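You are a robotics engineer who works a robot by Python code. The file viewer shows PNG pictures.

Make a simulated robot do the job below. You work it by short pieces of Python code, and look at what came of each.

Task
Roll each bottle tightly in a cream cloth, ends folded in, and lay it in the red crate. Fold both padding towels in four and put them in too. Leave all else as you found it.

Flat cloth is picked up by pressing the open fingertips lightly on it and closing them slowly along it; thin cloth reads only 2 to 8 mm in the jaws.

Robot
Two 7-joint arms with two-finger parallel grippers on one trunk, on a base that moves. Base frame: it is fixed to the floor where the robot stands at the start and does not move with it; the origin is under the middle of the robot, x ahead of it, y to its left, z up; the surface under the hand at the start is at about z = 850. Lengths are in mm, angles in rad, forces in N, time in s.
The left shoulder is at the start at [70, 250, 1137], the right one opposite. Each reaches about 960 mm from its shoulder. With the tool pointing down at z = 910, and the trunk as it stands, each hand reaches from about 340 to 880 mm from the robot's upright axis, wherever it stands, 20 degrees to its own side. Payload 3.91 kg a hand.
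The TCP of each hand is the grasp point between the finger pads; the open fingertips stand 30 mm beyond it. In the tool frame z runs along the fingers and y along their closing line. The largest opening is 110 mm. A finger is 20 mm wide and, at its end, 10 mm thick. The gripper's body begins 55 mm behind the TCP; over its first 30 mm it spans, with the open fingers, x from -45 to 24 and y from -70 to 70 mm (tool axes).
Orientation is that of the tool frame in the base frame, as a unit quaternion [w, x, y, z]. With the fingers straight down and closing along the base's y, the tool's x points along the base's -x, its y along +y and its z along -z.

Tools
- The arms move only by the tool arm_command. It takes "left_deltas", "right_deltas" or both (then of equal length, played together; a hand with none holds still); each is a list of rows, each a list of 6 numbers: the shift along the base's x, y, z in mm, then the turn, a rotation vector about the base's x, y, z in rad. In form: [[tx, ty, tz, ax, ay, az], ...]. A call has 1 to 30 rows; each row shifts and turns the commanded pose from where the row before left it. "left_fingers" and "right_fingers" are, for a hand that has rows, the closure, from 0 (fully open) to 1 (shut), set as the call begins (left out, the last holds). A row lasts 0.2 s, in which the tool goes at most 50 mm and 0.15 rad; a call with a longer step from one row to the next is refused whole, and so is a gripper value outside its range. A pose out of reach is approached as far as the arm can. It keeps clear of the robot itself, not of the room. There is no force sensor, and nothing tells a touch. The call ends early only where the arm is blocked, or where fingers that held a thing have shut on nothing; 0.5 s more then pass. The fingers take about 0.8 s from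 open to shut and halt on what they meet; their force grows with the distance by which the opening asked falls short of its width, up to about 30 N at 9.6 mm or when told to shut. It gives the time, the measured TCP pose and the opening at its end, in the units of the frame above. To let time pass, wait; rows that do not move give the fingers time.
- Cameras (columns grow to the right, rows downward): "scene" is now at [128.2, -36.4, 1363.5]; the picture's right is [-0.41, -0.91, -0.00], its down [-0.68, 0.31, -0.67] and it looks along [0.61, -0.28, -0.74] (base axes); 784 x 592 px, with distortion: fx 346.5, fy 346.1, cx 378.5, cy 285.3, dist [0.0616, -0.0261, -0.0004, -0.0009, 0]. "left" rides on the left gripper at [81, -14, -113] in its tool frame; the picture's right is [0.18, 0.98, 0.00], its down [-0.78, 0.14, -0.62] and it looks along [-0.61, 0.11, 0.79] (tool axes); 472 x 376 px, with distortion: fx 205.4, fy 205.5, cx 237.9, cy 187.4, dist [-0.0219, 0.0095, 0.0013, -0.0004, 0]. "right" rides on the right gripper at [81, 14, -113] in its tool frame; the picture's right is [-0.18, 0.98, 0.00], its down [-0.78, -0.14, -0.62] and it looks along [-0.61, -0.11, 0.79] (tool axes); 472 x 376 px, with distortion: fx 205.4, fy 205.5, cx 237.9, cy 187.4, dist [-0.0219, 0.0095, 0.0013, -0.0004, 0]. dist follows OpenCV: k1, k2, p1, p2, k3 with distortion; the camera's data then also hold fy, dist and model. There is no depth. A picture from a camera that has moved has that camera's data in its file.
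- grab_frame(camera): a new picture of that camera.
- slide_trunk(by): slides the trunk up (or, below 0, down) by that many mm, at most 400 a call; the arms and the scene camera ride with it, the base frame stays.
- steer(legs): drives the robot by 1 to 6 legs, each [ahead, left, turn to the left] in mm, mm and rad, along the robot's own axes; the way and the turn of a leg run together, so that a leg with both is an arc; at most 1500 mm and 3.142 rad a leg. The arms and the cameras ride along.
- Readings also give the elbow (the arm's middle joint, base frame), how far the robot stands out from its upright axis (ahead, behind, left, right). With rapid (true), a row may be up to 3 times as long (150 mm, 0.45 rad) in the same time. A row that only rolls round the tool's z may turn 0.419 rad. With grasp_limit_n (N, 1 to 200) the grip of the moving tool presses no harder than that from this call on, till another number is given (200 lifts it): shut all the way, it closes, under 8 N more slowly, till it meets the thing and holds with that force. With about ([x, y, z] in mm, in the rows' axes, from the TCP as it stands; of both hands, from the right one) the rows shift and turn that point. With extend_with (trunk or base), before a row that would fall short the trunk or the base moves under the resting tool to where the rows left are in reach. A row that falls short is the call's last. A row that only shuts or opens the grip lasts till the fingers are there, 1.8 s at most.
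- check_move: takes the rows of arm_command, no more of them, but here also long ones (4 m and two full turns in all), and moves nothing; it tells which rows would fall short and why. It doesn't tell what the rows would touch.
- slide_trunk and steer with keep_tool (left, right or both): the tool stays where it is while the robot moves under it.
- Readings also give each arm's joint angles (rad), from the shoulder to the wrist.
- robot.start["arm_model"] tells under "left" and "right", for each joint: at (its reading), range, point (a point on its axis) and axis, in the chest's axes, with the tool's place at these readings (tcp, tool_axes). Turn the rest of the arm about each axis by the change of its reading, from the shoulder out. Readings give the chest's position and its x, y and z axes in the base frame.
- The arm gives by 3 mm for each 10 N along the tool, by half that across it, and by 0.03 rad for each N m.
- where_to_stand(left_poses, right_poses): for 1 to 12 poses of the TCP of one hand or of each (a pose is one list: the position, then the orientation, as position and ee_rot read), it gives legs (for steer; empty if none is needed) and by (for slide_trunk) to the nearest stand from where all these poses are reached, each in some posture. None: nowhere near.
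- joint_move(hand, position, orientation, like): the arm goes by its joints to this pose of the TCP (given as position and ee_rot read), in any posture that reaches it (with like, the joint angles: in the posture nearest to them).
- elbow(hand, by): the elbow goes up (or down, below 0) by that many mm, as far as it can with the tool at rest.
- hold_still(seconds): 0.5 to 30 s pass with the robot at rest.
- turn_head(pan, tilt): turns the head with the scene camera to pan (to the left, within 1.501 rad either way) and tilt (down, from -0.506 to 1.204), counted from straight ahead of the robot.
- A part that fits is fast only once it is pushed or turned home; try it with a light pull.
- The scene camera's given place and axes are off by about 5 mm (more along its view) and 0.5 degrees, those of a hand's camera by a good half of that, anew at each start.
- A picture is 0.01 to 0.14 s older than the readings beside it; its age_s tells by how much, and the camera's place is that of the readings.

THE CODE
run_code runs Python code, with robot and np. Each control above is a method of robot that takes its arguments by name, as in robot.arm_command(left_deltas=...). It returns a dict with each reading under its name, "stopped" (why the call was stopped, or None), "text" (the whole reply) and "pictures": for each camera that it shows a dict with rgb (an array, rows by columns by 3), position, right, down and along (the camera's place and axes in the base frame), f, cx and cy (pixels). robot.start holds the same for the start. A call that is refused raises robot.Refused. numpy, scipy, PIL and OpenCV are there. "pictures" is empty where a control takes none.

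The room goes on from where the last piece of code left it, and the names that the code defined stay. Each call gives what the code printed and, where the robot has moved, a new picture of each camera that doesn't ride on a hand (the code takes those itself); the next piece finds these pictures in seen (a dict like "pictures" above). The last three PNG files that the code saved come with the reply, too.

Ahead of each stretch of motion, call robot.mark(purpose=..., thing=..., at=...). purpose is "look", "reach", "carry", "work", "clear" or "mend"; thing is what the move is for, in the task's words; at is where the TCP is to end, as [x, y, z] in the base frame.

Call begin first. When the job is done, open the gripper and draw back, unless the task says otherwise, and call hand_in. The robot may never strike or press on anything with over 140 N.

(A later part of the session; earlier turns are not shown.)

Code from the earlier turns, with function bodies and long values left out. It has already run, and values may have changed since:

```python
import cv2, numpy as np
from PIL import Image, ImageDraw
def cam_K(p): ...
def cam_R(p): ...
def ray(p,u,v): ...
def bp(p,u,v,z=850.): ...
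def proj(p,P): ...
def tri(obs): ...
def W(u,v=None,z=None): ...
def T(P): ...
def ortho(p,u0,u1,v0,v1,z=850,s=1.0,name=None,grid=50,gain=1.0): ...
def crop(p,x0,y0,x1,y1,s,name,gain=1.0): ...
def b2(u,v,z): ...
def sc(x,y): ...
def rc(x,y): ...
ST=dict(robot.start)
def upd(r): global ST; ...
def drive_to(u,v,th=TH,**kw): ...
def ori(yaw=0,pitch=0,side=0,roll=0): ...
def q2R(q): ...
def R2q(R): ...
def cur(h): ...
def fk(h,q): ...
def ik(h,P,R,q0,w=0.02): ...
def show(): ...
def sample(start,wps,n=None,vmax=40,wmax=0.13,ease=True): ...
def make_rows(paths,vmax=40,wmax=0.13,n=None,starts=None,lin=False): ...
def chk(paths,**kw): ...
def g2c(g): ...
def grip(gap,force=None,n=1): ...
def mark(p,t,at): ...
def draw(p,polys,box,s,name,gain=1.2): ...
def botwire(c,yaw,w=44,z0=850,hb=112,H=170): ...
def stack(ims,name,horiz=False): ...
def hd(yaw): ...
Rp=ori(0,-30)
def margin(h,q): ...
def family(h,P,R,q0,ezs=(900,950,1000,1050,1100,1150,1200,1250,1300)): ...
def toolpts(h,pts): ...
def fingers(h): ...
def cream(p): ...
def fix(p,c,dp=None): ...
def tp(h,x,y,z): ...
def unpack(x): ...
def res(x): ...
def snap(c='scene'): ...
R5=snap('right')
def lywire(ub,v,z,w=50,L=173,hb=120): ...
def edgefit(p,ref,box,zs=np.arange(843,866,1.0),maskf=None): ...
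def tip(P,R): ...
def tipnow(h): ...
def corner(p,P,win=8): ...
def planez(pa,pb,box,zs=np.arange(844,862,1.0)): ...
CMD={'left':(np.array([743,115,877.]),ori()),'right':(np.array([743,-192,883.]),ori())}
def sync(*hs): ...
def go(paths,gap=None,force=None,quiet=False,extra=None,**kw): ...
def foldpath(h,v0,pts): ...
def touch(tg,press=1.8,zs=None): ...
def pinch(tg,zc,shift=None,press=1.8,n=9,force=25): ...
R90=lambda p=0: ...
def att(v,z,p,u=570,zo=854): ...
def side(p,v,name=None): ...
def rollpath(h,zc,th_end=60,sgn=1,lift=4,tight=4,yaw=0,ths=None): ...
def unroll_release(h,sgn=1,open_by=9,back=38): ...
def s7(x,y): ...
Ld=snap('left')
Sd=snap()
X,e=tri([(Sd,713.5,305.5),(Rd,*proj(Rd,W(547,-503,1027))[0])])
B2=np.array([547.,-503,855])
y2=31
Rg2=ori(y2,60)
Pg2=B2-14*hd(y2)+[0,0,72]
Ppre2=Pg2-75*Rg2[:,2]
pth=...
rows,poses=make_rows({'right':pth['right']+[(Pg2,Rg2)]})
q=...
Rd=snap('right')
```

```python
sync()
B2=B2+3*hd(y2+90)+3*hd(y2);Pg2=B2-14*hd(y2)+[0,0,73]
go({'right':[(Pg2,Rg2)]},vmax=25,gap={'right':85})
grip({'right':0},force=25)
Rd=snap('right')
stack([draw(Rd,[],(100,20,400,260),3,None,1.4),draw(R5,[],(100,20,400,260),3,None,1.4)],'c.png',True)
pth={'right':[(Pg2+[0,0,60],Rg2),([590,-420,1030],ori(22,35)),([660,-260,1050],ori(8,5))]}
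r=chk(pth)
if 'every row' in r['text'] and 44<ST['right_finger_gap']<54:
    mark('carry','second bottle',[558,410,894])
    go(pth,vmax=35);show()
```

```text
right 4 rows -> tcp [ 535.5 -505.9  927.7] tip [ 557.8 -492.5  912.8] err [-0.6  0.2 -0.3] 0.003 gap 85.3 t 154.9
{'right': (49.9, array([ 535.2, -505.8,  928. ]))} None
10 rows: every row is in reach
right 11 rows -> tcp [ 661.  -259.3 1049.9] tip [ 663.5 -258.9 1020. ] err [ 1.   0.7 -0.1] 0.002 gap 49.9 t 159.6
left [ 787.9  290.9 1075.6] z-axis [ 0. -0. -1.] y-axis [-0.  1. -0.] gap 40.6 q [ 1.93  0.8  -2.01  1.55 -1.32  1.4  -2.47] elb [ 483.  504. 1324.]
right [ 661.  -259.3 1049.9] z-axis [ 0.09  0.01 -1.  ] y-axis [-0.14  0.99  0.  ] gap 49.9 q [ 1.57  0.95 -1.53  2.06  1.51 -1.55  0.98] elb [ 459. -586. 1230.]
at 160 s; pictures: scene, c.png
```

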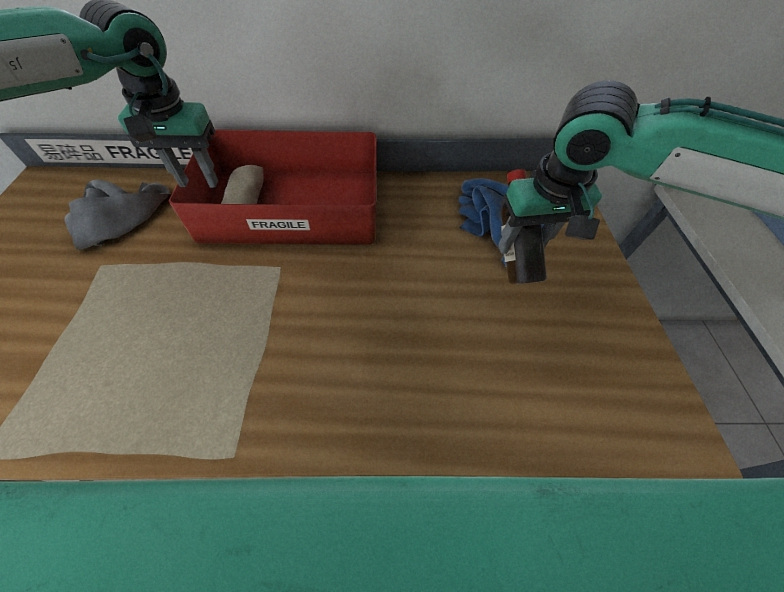

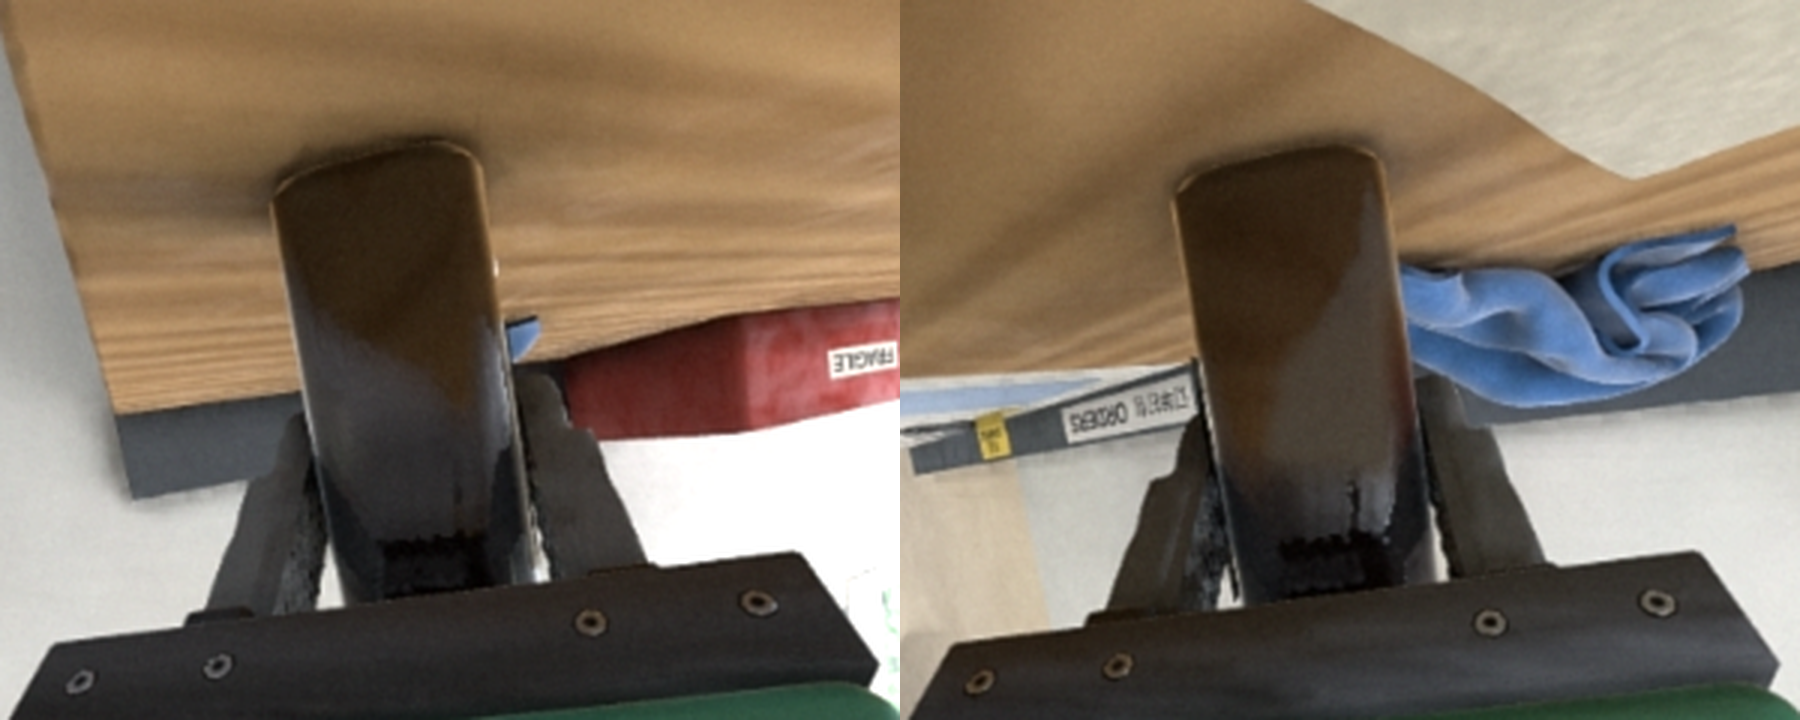

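```python
drive_to(52,383);sync();show()
Sd=snap();ortho(Sd,320,1120,100,950,855,1.4,'o.png',gain=1.3)
Ld=snap('left');crop(Ld,0,0,472,300,2.5,'c.png',1.3);LG2=Ld;SG2=Sd
```

```text
base [ 56.7 384.1] -0.015 None
left [ 709.7  692.9 1075.5] z-axis [ 0. -0. -1.] y-axis [ 0.01  1.   -0.  ] gap 40.6 q [ 1.93  0.8  -2.01  1.55 -1.32  1.4  -2.47] elb [ 408.  910. 1324.]
right [ 576.   143.9 1050.2] z-axis [ 0.09  0.01 -1.  ] y-axis [-0.13  0.99  0.  ] gap 49.9 q [ 1.57  0.95 -1.53  2.07  1.51 -1.55  0.98] elb [ 370. -180. 1230.]
at 163 s; pictures: scene, o.png, c.png
```

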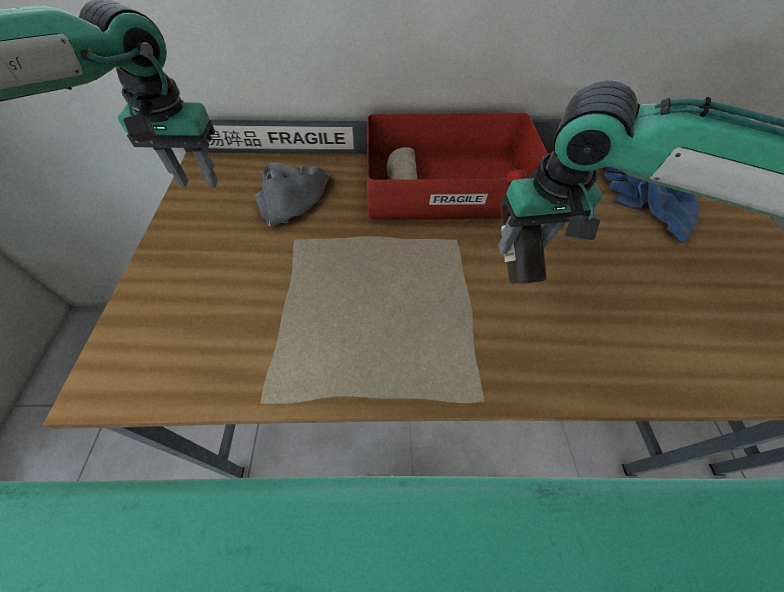

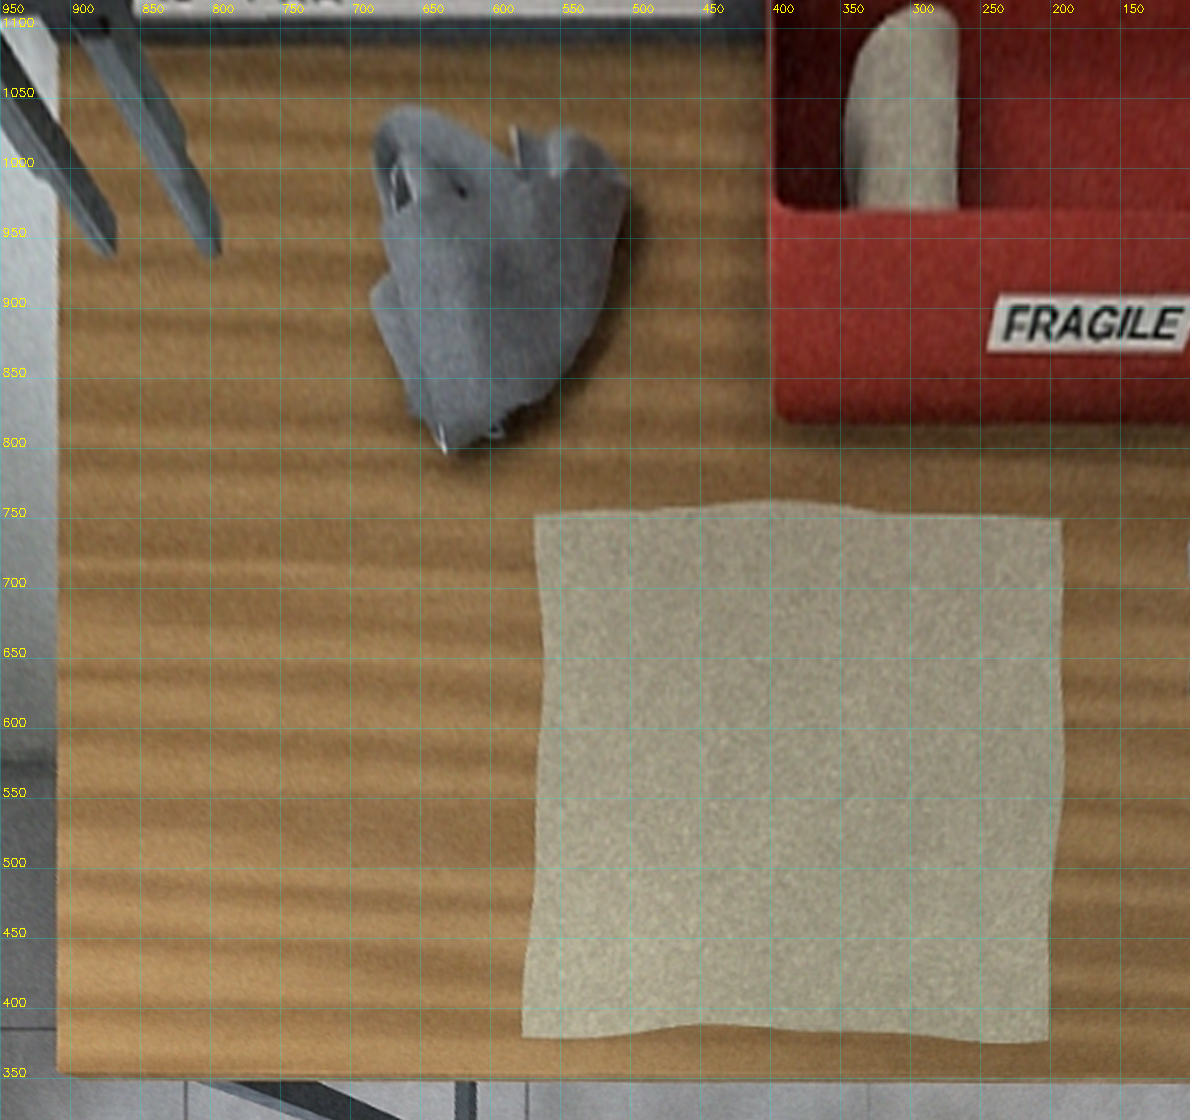

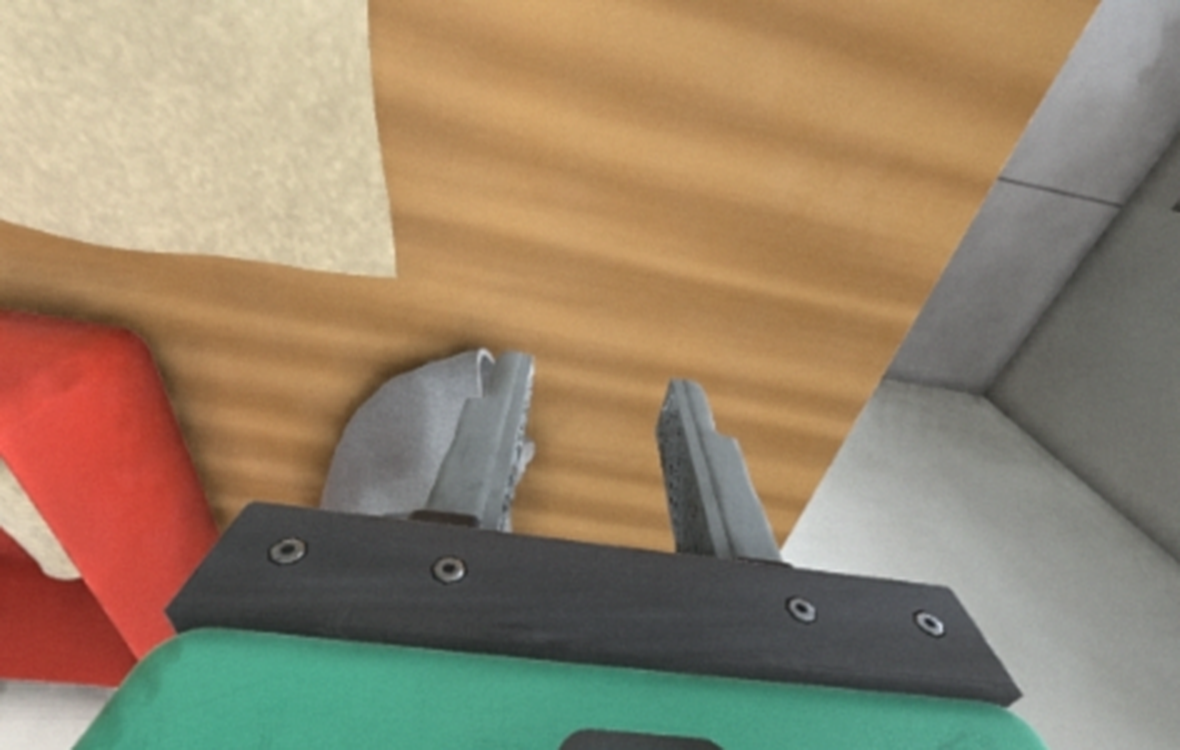

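```python
Pp=np.array([560,415,893.5])
mark('carry','second bottle',Pp)
pth={'right':[([570,300,1010],ori(3,-15)),(Pp+[0,-6,50],ori(0,-28)),(Pp+[0,0,10],Rp),(Pp,Rp)],'left':[([715,680,1060],ori()),([725,660,1030],ori()),([728,655,1022],ori()),([730,650,1020],ori())]}
r=chk(pth)
if 'every row' in r['text']:
    go(pth,vmax=28,wmax=0.11);show()
    Rd=snap('right');Sd=snap()
    print(edgefit(Rd,SG2,(330,700,150,640),zs=np.arange(847,858,1.0)))
    stack([draw(Rd,[],(100,20,400,260),3,None,1.2),draw(Sd,[],(310,250,430,370),6,None,1.4)],'c.png',True)
```

```text
10 rows: every row is in reach
right 13 rows -> tcp [560.  415.  894.4] tip [545.  415.  868.4] err [-0.  -0.   0.9] 0.003 gap 49.9 t 166.2
left 13 rows -> tcp [ 730.3  648.5 1020.4] tip [730.4 648.4 990.4] err [ 0.3 -1.5  0.4] 0.005 gap 40.6 t 166.2
left [ 730.3  648.5 1020.4] z-axis [ 0. -0. -1.] y-axis [ 0.  1. -0.] gap 40.6 q [ 1.83  0.69 -2.01  1.49 -1.35  1.31 -2.41] elb [ 444.  875. 1301.]
right [560.  415.  894.4] z-axis [-0.5  -0.   -0.87] y-axis [ 0.  1. -0.] gap 49.9 q [ 1.3   0.18 -1.63  1.39  1.81 -1.61  1.19] elb [ 506.   78. 1123.]
[(np.float32(0.00254), np.float64(851.0), 0, -4), (np.float32(0.00346), np.float64(852.0), 1, -5), (np.float32(0.00554), np.float64(850.0), 0, -4), (np.float32(0.00747), np.float64(853.0), -1, -5)]
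at 166 s; pictures: scene, c.png
```

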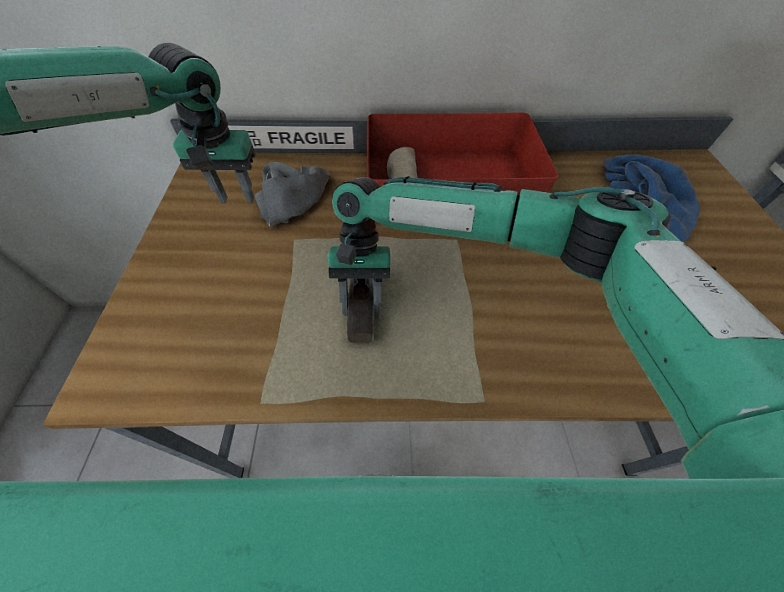

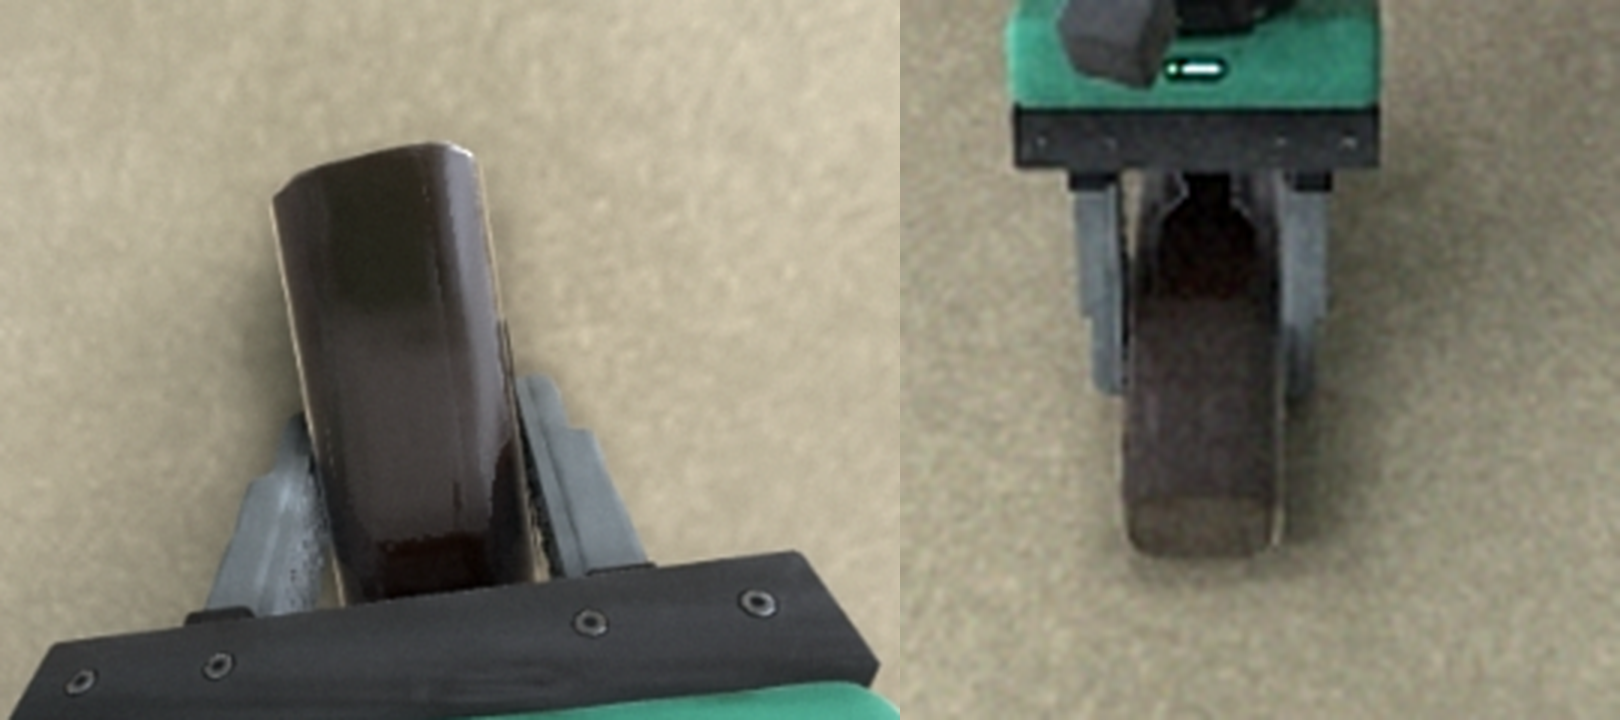

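```python
mark('clear','second bottle',[585,410,950])
grip({'right':72},force=200)
mark('reach','far end of the left cream cloth',[748,226,885])
P,_=CMD['right']
go({'right':[(P+[22,0,50],Rp),([660,330,985],ori(0,-10)),([735,235,960],ori())],
    'left':[([734,620,1005],ori()),([738,580,985],ori()),([742,542,955],ori())]},quiet=True)
go({'right':[tip([744,226,880],ori())],'left':[tip([746,535,876],ori())]},gap={'left':40,'right':40},vmax=25)
Rb=snap('right');Lb=snap('left')
stack([Image.fromarray(ortho(Lb,690,790,480,640,851,4.5,grid=10)),Image.fromarray(ortho(Rb,690,790,150,310,855,4.5,grid=10))],'c.png',True)
```

```text
{'right': (72.0, array([559. , 414.8, 893.6]))} None
right 3 rows -> tcp [742.8 225.5 909.5] tip [742.7 225.5 879.5] err [-1.2 -0.5 -0.5] 0.004 gap 40.0 t 171.5
left 3 rows -> tcp [745.5 534.3 906.2] tip [745.6 534.2 876.2] err [-0.5 -0.7  0.2] 0.006 gap 40.6 t 171.5
at 171 s; pictures: scene, c.png
```

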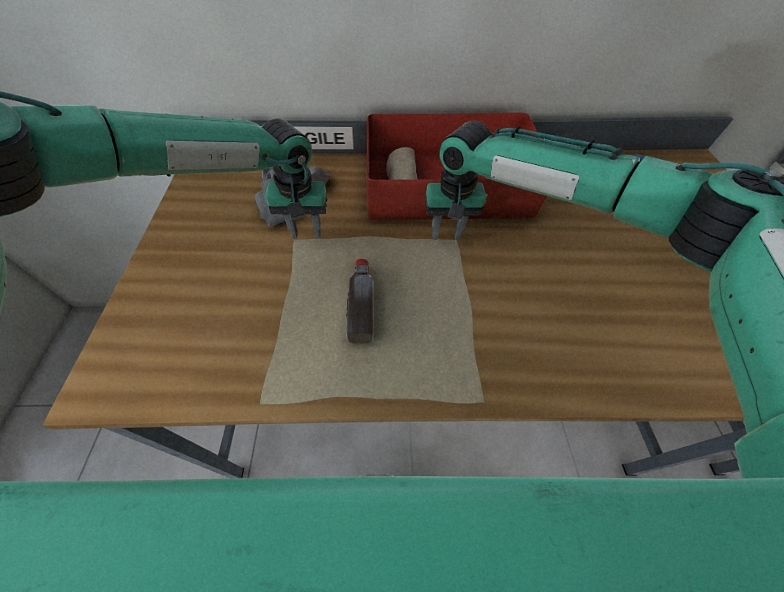

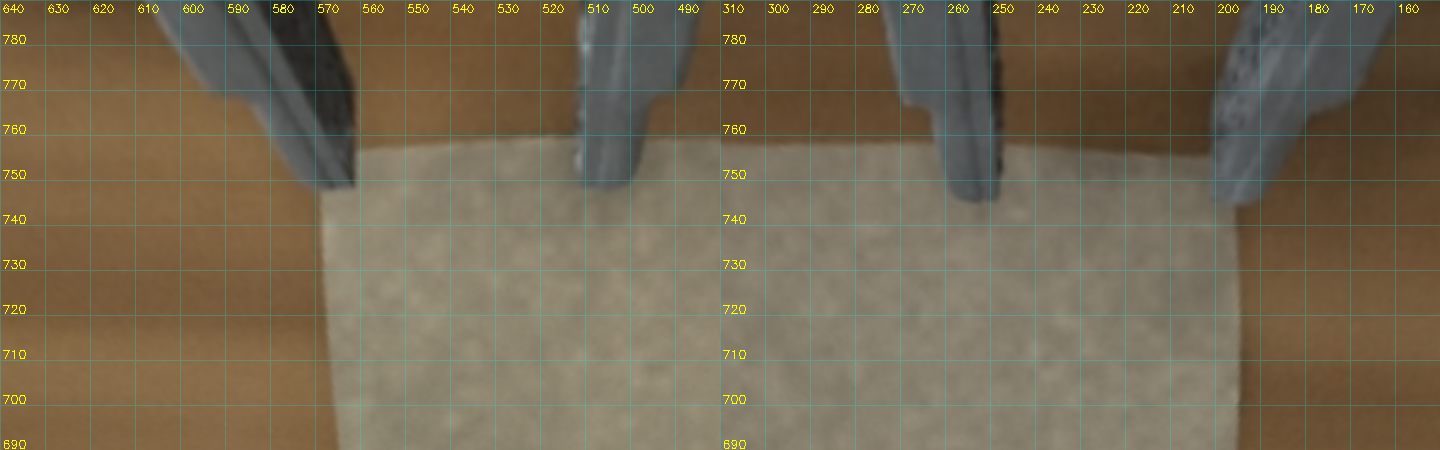

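```python
tg={'left':(752.5,536.5,ori()),'right':(751.5,229,ori())}
zc=touch(tg,zs={'left':850,'right':855})
mark('work','far end of the left cream cloth',[580,243,915])
pinch(tg,zc,{'left':(0,-14),'right':(0,14)})
ok=all(1<ST[h+'_finger_gap']<12 for h in tg)
ZO={'left':850.,'right':854.5}
seq=[(746,24,7,1),(729,55,18,2),(696,78,31,3),(657,82,42,3),(625,70,50,2),(605,56,53,0)]
pth={'left':foldpath('left',522.5,[(u,z,p,dv) for u,z,p,dv in seq]),'right':foldpath('right',243,[(u,z,p,-dv) for u,z,p,dv in seq])}
r=chk(pth,vmax=22,wmax=0.1)
if ok and 'every row' in r['text']:
    go(pth,vmax=22,wmax=0.1);show()
Rc=snap('right');Lc=snap('left');Sc=snap()
stack([draw(Lc,[],(0,0,472,280),2,None),draw(Rc,[],(0,0,472,280),2,None)],'c.png',True)
crop(Sc,240,200,520,420,4.5,'d.png',1.4)
```

```text
contact {'left': 849.8, 'right': 856.3} cmd {'left': 847.5, 'right': 852.5}
slow {'left': 8.6, 'right': 8.3}
{'left': (7.3, array([752. , 521.8, 879.9])), 'right': (7.3, array([750.8, 242.9, 886.4]))} None
11 rows: every row is in reach
left 11 rows -> tcp [581.1 521.  925. ] tip [605.1 520.8 907. ] err [ 0.1 -1.5  0.9] 0.006 gap 7.3 t 178.5
right 11 rows -> tcp [580.2 242.4 928.8] tip [604.1 242.5 910.7] err [-0.8 -0.6  0.2] 0.004 gap 7.3 t 178.5
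left [581.1 521.  925. ] z-axis [ 0.8  -0.01 -0.6 ] y-axis [ 0.  1. -0.] gap 7.3 q [ 1.76  0.45 -2.42  2.25 -2.87  1.37 -0.84] elb [ 494.  794. 1284.]
right [580.2 242.4 928.8] z-axis [ 0.8  0.  -0.6] y-axis [-0.  1.  0.] gap 7.3 q [ 1.29  0.72 -1.88  2.25  0.15 -1.46  1.78] elb [ 423. -116. 1139.]
at 179 s; pictures: scene, c.png, d.png
```

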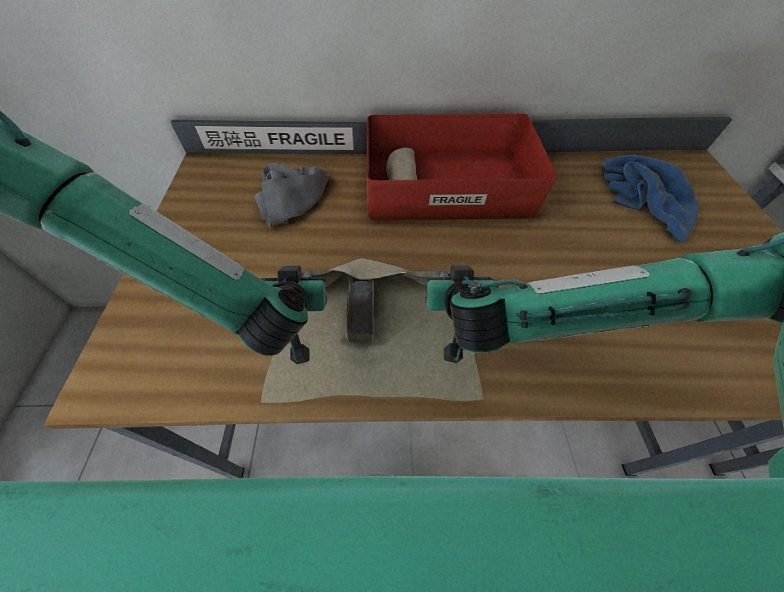

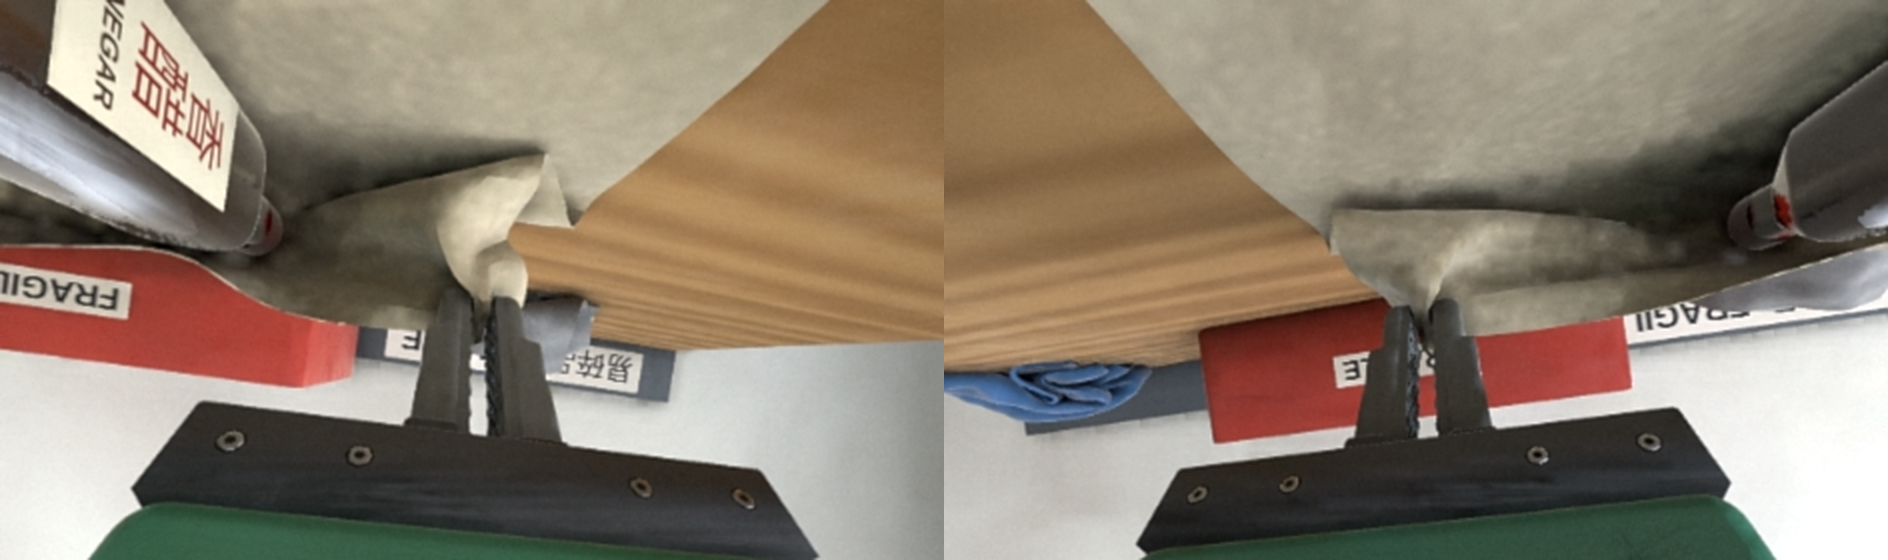

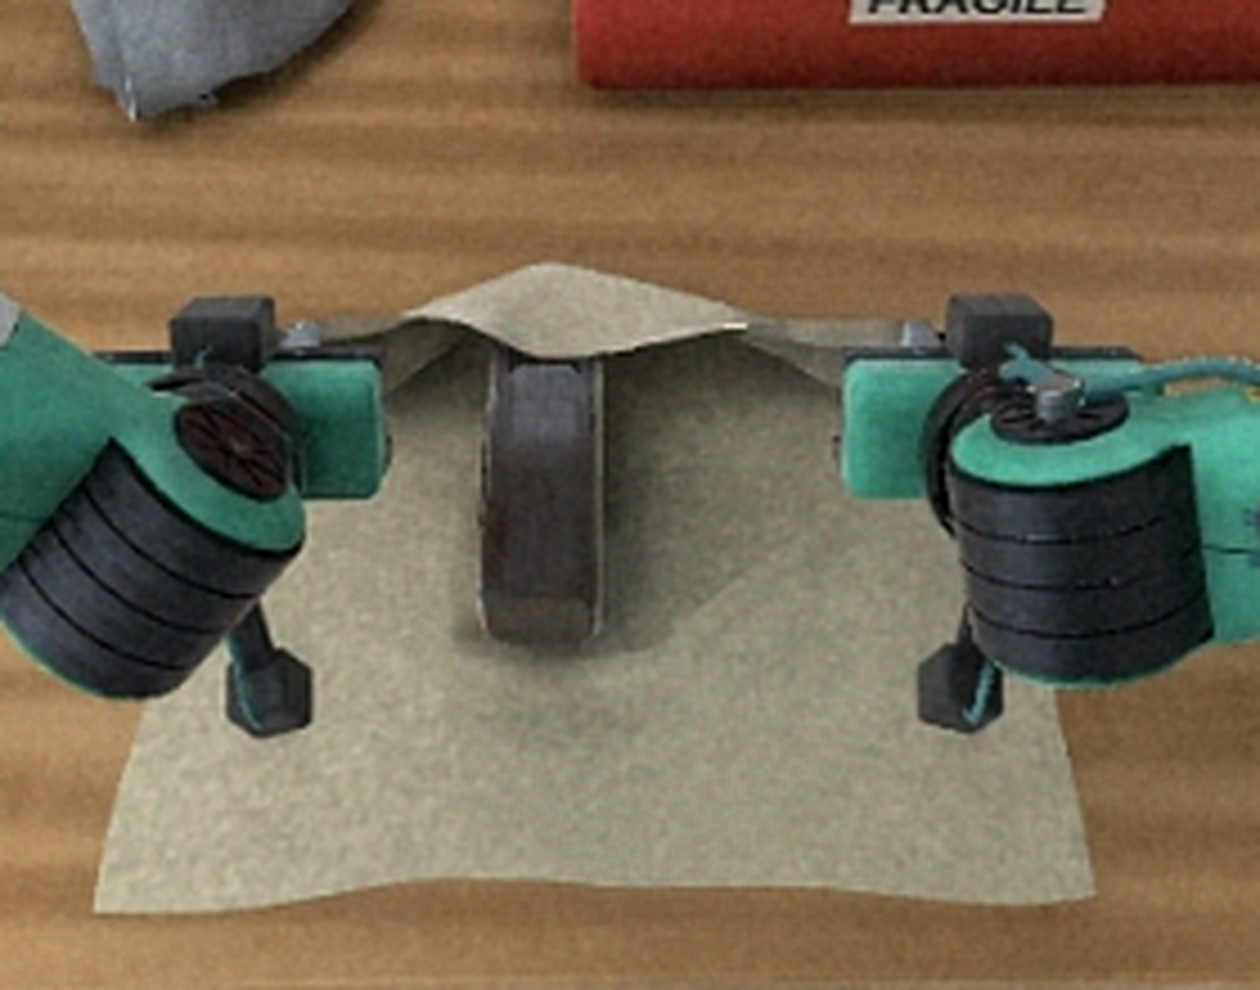

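```python
go({'left':[tip([591,518,850+37],ori(0,50))],'right':[tip([591,246,854+37],ori(0,50))]},vmax=12)
mark('clear','far end of the left cream cloth',[520,243,950])
grip({'left':30,'right':30},force=200)
mark('reach','near end of the left cream cloth',[382,236,885])
go({'left':[tip([565,520,850+48],ori(0,48)),tip([520,526,850+80],ori(0,33)),tip([450,535,930],ori(0,15)),tip([386,544,880],ori())],
    'right':[tip([565,245,854+48],ori(0,48)),tip([520,241,854+80],ori(0,33)),tip([450,238,934],ori(0,15)),tip([384,236,884],ori())]},gap={'left':40,'right':40},vmax=30)
Rb=snap('right');Lb=snap('left');Sc=snap();show()
stack([Image.fromarray(ortho(Lb,330,450,480,640,851,4.5,grid=10)),Image.fromarray(ortho(Rb,330,450,150,310,854,4.5,grid=10))],'c.png',True)
ortho(Sc,330,780,140,640,855,2.2,'o.png',gain=1.4)
```

```text
left 2 rows -> tcp [567.6 516.3 906.7] tip [590.5 516.3 887.4] err [-0.4 -1.7  0.4] 0.003 gap 7.3 t 179.6
right 2 rows -> tcp [566.7 245.5 909.8] tip [589.7 245.6 890.5] err [-1.3 -0.5 -0.5] 0.004 gap 7.3 t 179.6
{'left': (30.4, array([567.6, 517. , 907. ])), 'right': (30.4, array([566.9, 244.8, 910.6]))} None
left 9 rows -> tcp [386.2 542.2 911.6] tip [386.1 542.2 881.6] err [ 0.2 -1.8  1.6] 0.003 gap 40.3 t 183.3
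right 9 rows -> tcp [383.8 235.4 913.8] tip [383.9 235.6 883.8] err [-0.2 -0.6 -0.2] 0.006 gap 40.3 t 183.3
left [386.2 542.2 911.6] z-axis [-0.  0. -1.] y-axis [-0.  1.  0.] gap 40.3 q [ 1.74  0.65 -2.24  2.46 -1.94  1.12 -1.29] elb [ 457.  864. 1271.]
right [383.8 235.4 913.8] z-axis [ 0.  0. -1.] y-axis [0. 1. 0.] gap 40.3 q [ 1.27  0.78 -1.73  2.45  1.14 -1.5   1.7 ] elb [ 406. -133. 1138.]
at 183 s; pictures: scene, c.png, o.png
```

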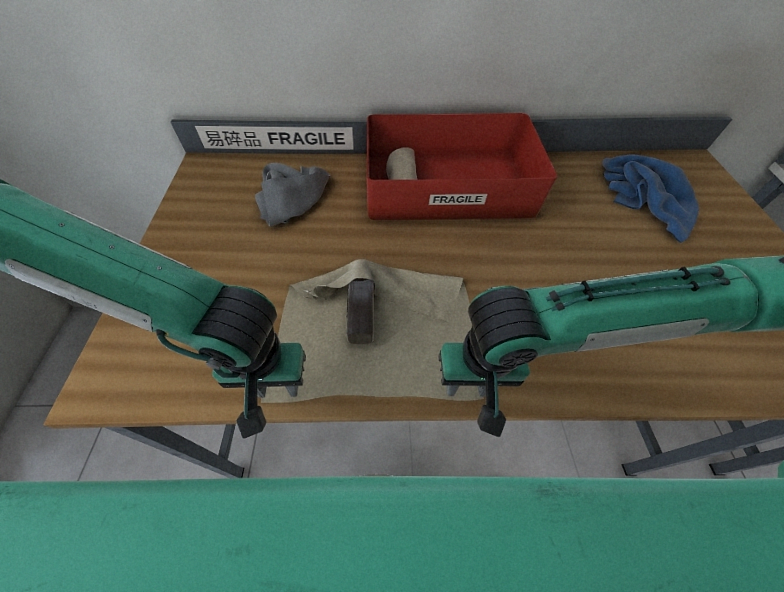

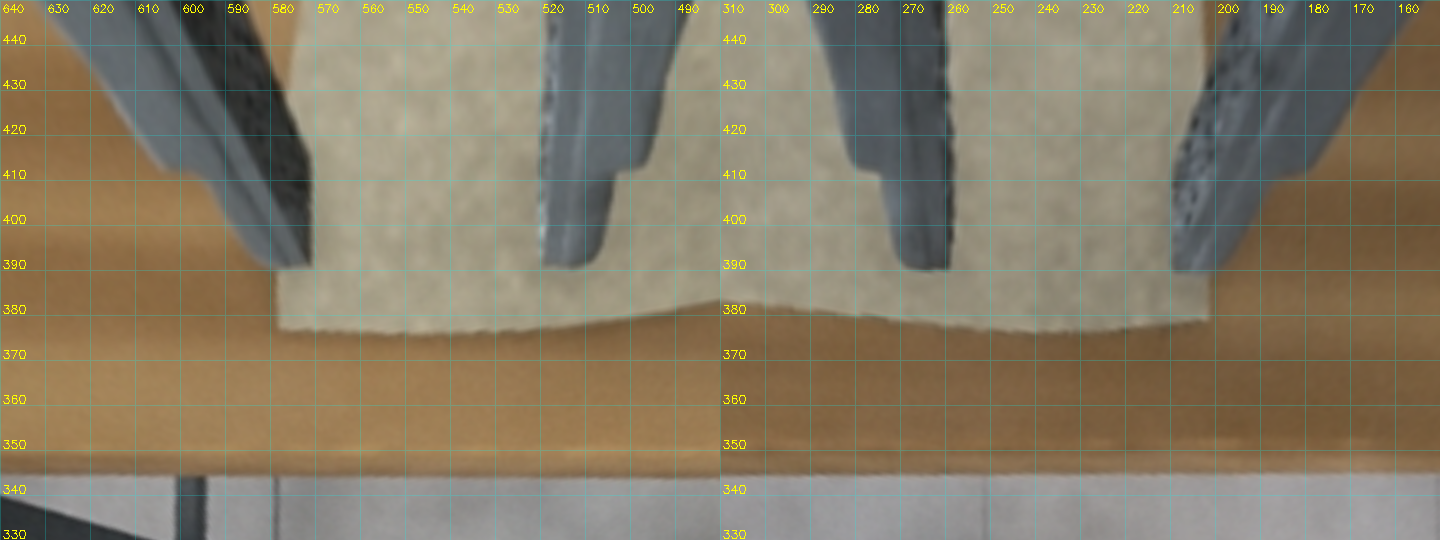

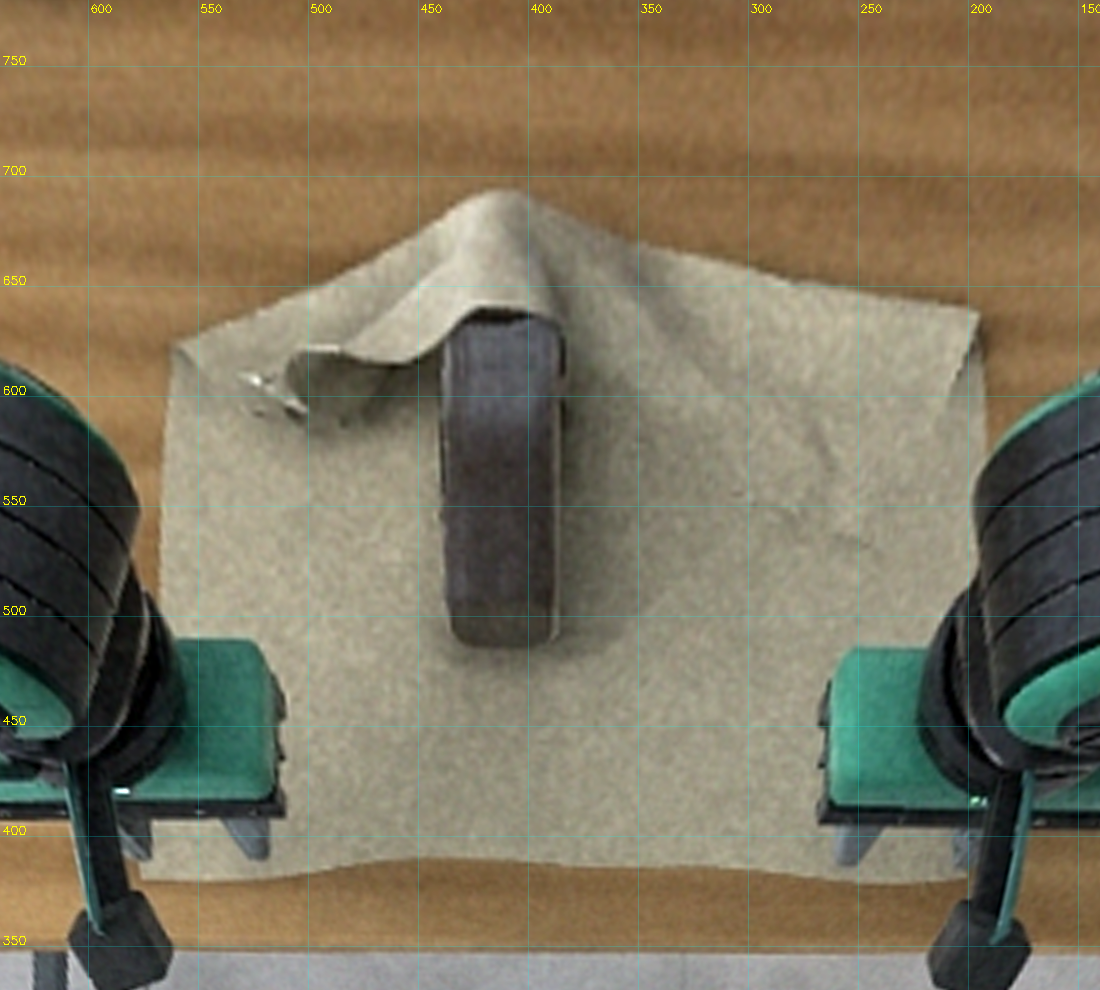

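```python
tg={'left':(383,547.5,ori()),'right':(383.5,235,ori())}
zc=touch(tg,zs={'left':850,'right':853.5})
mark('work','near end of the left cream cloth',[582,254,900])
pinch(tg,zc,{'left':(0,-14),'right':(0,14)})
ok=all(1<ST[h+'_finger_gap']<12 for h in tg)
ZO={'left':850.,'right':853.}
seq=[(388,25,-8,1),(408,59,-20,2),(444,82,-35,3),(489,88,-48,3),(523,77,-56,2),(545,60,-60,0)]
pth={'left':foldpath('left',532,[(u,z,p,dv) for u,z,p,dv in seq]),'right':foldpath('right',249,[(u,z,p,-dv) for u,z,p,dv in seq])}
r=chk(pth,vmax=22,wmax=0.1)
if ok and 'every row' in r['text']:
    go(pth,vmax=22,wmax=0.1);show()
Rc=snap('right');Lc=snap('left');Sc=snap()
stack([draw(Lc,[],(0,0,472,280),2,None),draw(Rc,[],(0,0,472,280),2,None)],'c.png',True)
crop(Sc,240,200,520,420,4.5,'d.png',1.4)
```

```text
contact {'left': 850.7, 'right': 854.3} cmd {'left': 847.5, 'right': 851.0}
slow {'left': 8.6, 'right': 8.6}
{'left': (7.3, array([383.5, 532.2, 880.9])), 'right': (7.3, array([383.3, 248.9, 884.1]))} None
12 rows: every row is in reach
left 12 rows -> tcp [570.1 530.3 926.3] tip [544.1 530.3 911.3] err [-0.9 -1.7  1.3] 0.001 gap 7.3 t 190.3
right 12 rows -> tcp [570.9 247.7 927.7] tip [544.9 247.7 912.7] err [-0.1 -1.3 -0.3] 0.002 gap 7.3 t 190.3
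left [570.1 530.3 926.3] z-axis [-0.87 -0.   -0.5 ] y-axis [-0.  1. -0.] gap 7.3 q [ 1.5   0.4  -2.02  1.28 -0.73  1.83 -2.35] elb [ 506.  773. 1193.]
right [570.9 247.7 927.7] z-axis [-0.87 -0.   -0.5 ] y-axis [-0.  1.  0.] gap 7.3 q [ 1.38  0.4  -1.82  1.24  2.29 -1.93  0.87] elb [ 493.   -4. 1155.]
at 191 s; pictures: scene, c.png, d.png
```

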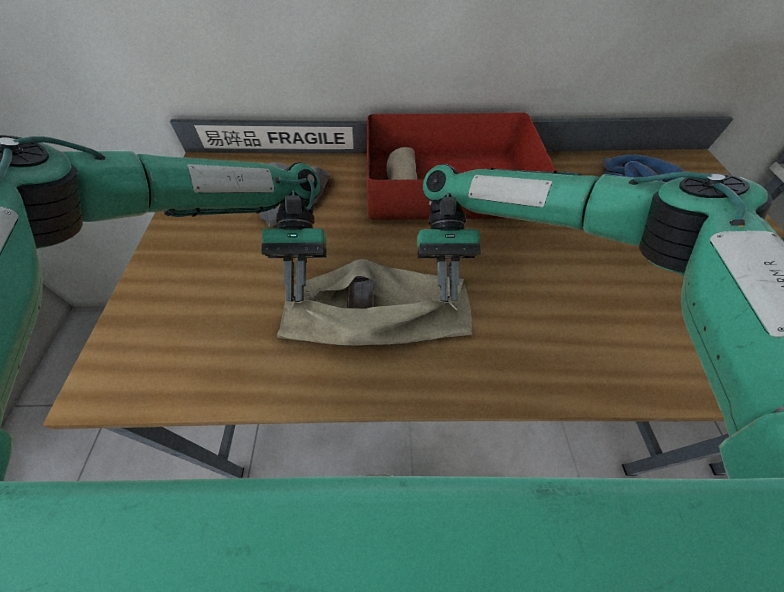

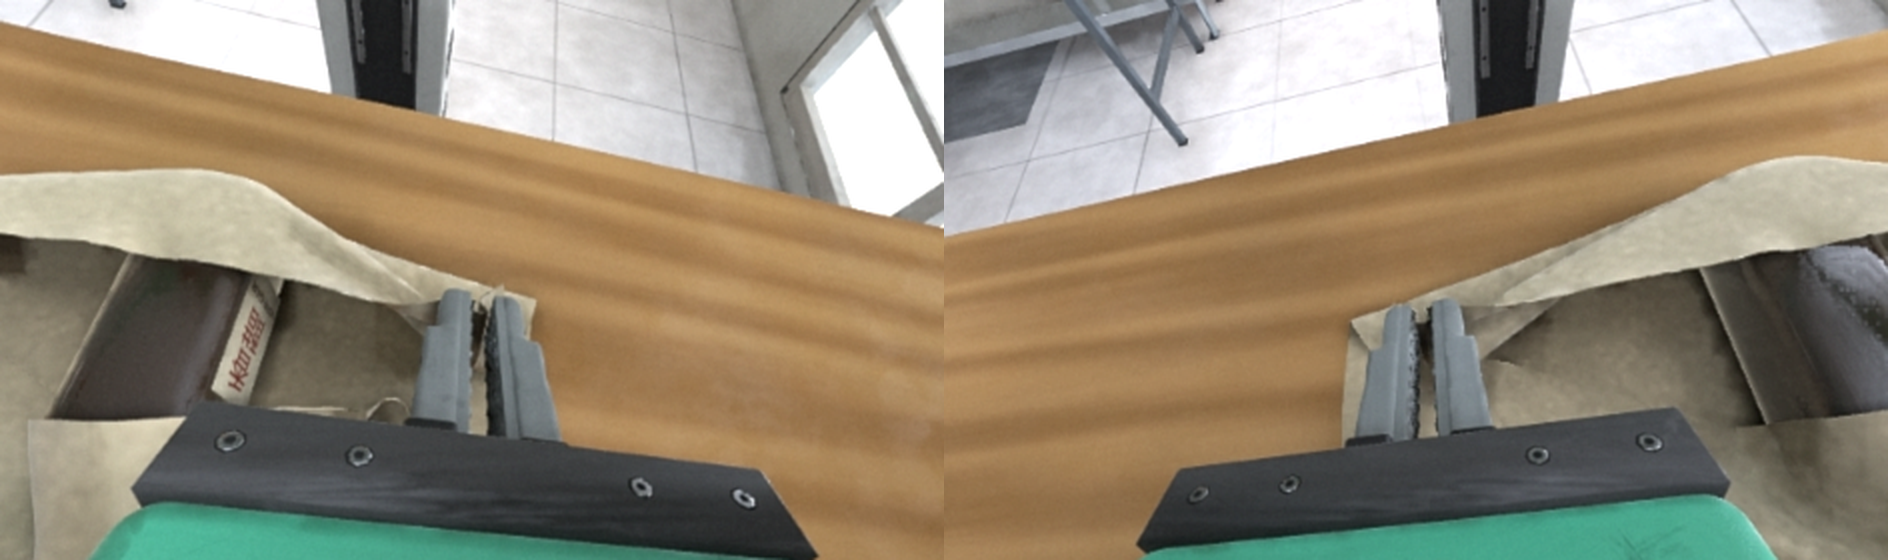

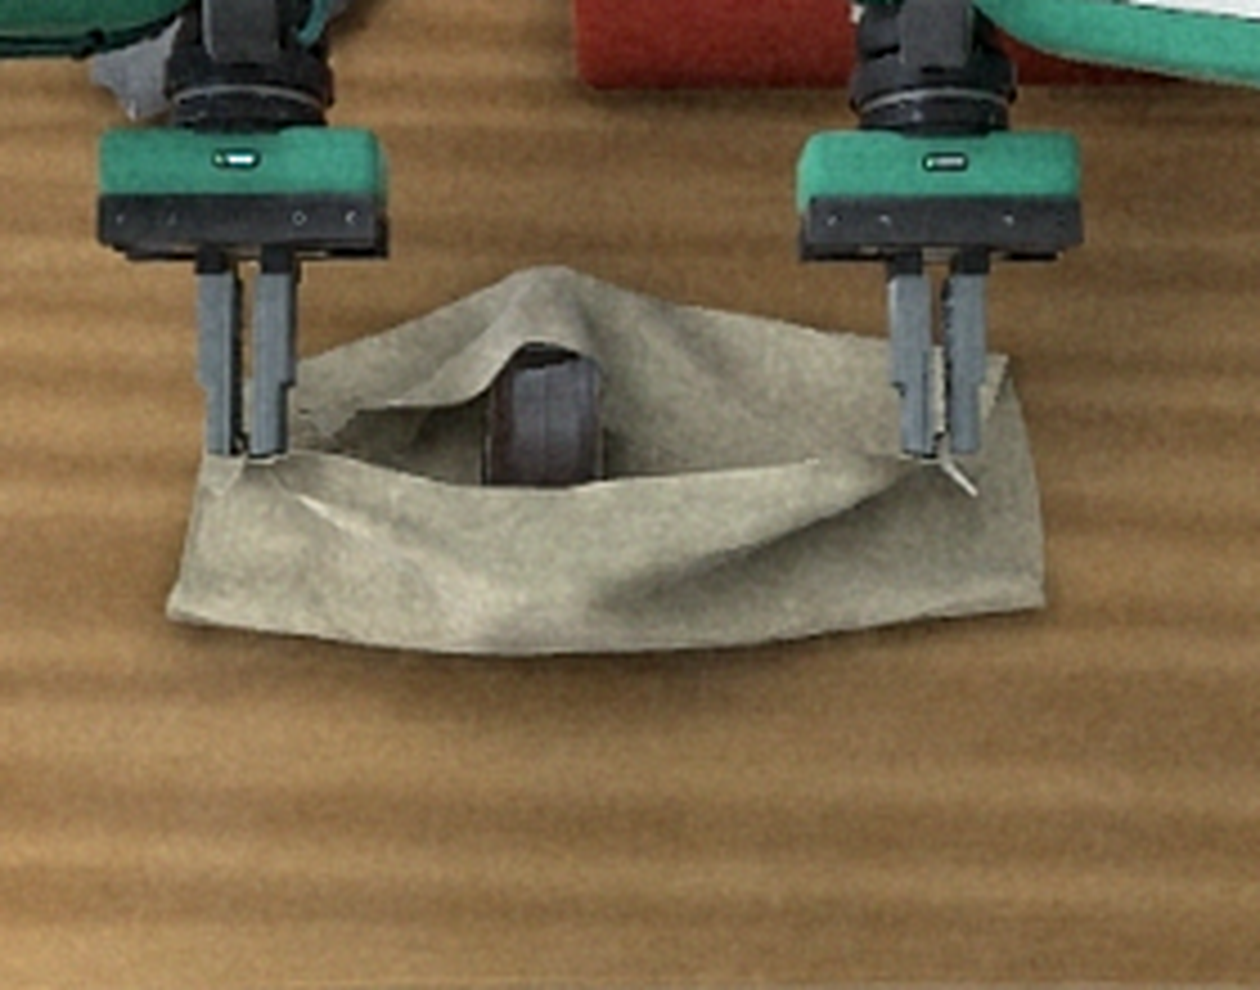

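```python
go({'left':[tip([560,524,850+30],ori(0,-55))],'right':[tip([560,254,853+30],ori(0,-55))]},vmax=15)
mark('clear','near end of the left cream cloth',[600,260,980])
grip({'left':28,'right':28},force=200)
mark('reach','left end of the left cream cloth',[570,562,885])
pth={'left':[tip([580,526,850+48],ori(0,-52)),tip([590,570,850+95],ori(0,-28)),tip([580,690,975],ori(0,-5)),tip([578,760,990],ori()),tip([578,775,995],ori())],
    'right':[tip([580,255,853+48],ori(0,-52)),tip([590,275,853+95],ori(10,-28)),tip([578,390,975],ori(50,-5)),tip([574,510,950],ori(83,0)),tip([572,554,895],R90())]}
r=chk(pth,vmax=35)
if 'every row' in r['text']:
    go(pth,vmax=35,gap={'right':32});show()
Rb=snap('right');Sc=snap()
crop(Sc,240,200,520,420,4.5,'d.png',1.4)
ortho(Rb,470,680,380,640,856,4.5,'o.png',grid=10)
```

```text
left 3 rows -> tcp [583.9 522.8 898. ] tip [559.2 522.7 880.9] err [-0.7 -1.2  0.8] 0.006 gap 7.3 t 191.8
right 3 rows -> tcp [584.3 253.5 899.5] tip [559.8 253.5 882.3] err [-0.2 -0.5 -0.7] 0.002 gap 7.3 t 191.8
{'left': (28.3, array([585.2, 522.8, 898.2])), 'right': (28.1, array([583.8, 253.4, 900.1]))} None
18 rows: every row is in reach
left 18 rows -> tcp [ 578.1  774.  1026.2] tip [578.  774.1 996.2] err [ 0.1 -1.   1.2] 0.003 gap 28.3 t 197.2
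right 18 rows -> tcp [570.6 553.6 925.1] tip [570.5 553.5 895.1] err [-1.4 -0.4  0.1] 0.006 gap 32.2 t 197.2
left [ 578.1  774.  1026.2] z-axis [-0.  0. -1.] y-axis [0. 1. 0.] gap 28.3 q [ 1.97  1.19 -2.09  1.96 -1.49  1.39 -2.41] elb [ 290. 1000. 1285.]
right [570.6 553.6 925.1] z-axis [-0. -0. -1.] y-axis [-1.  0.  0.] gap 32.2 q [ 1.5  -0.1  -1.78  1.39  1.54 -1.35 -0.07] elb [ 520.  193. 1198.]
at 197 s; pictures: scene, d.png, o.png
```

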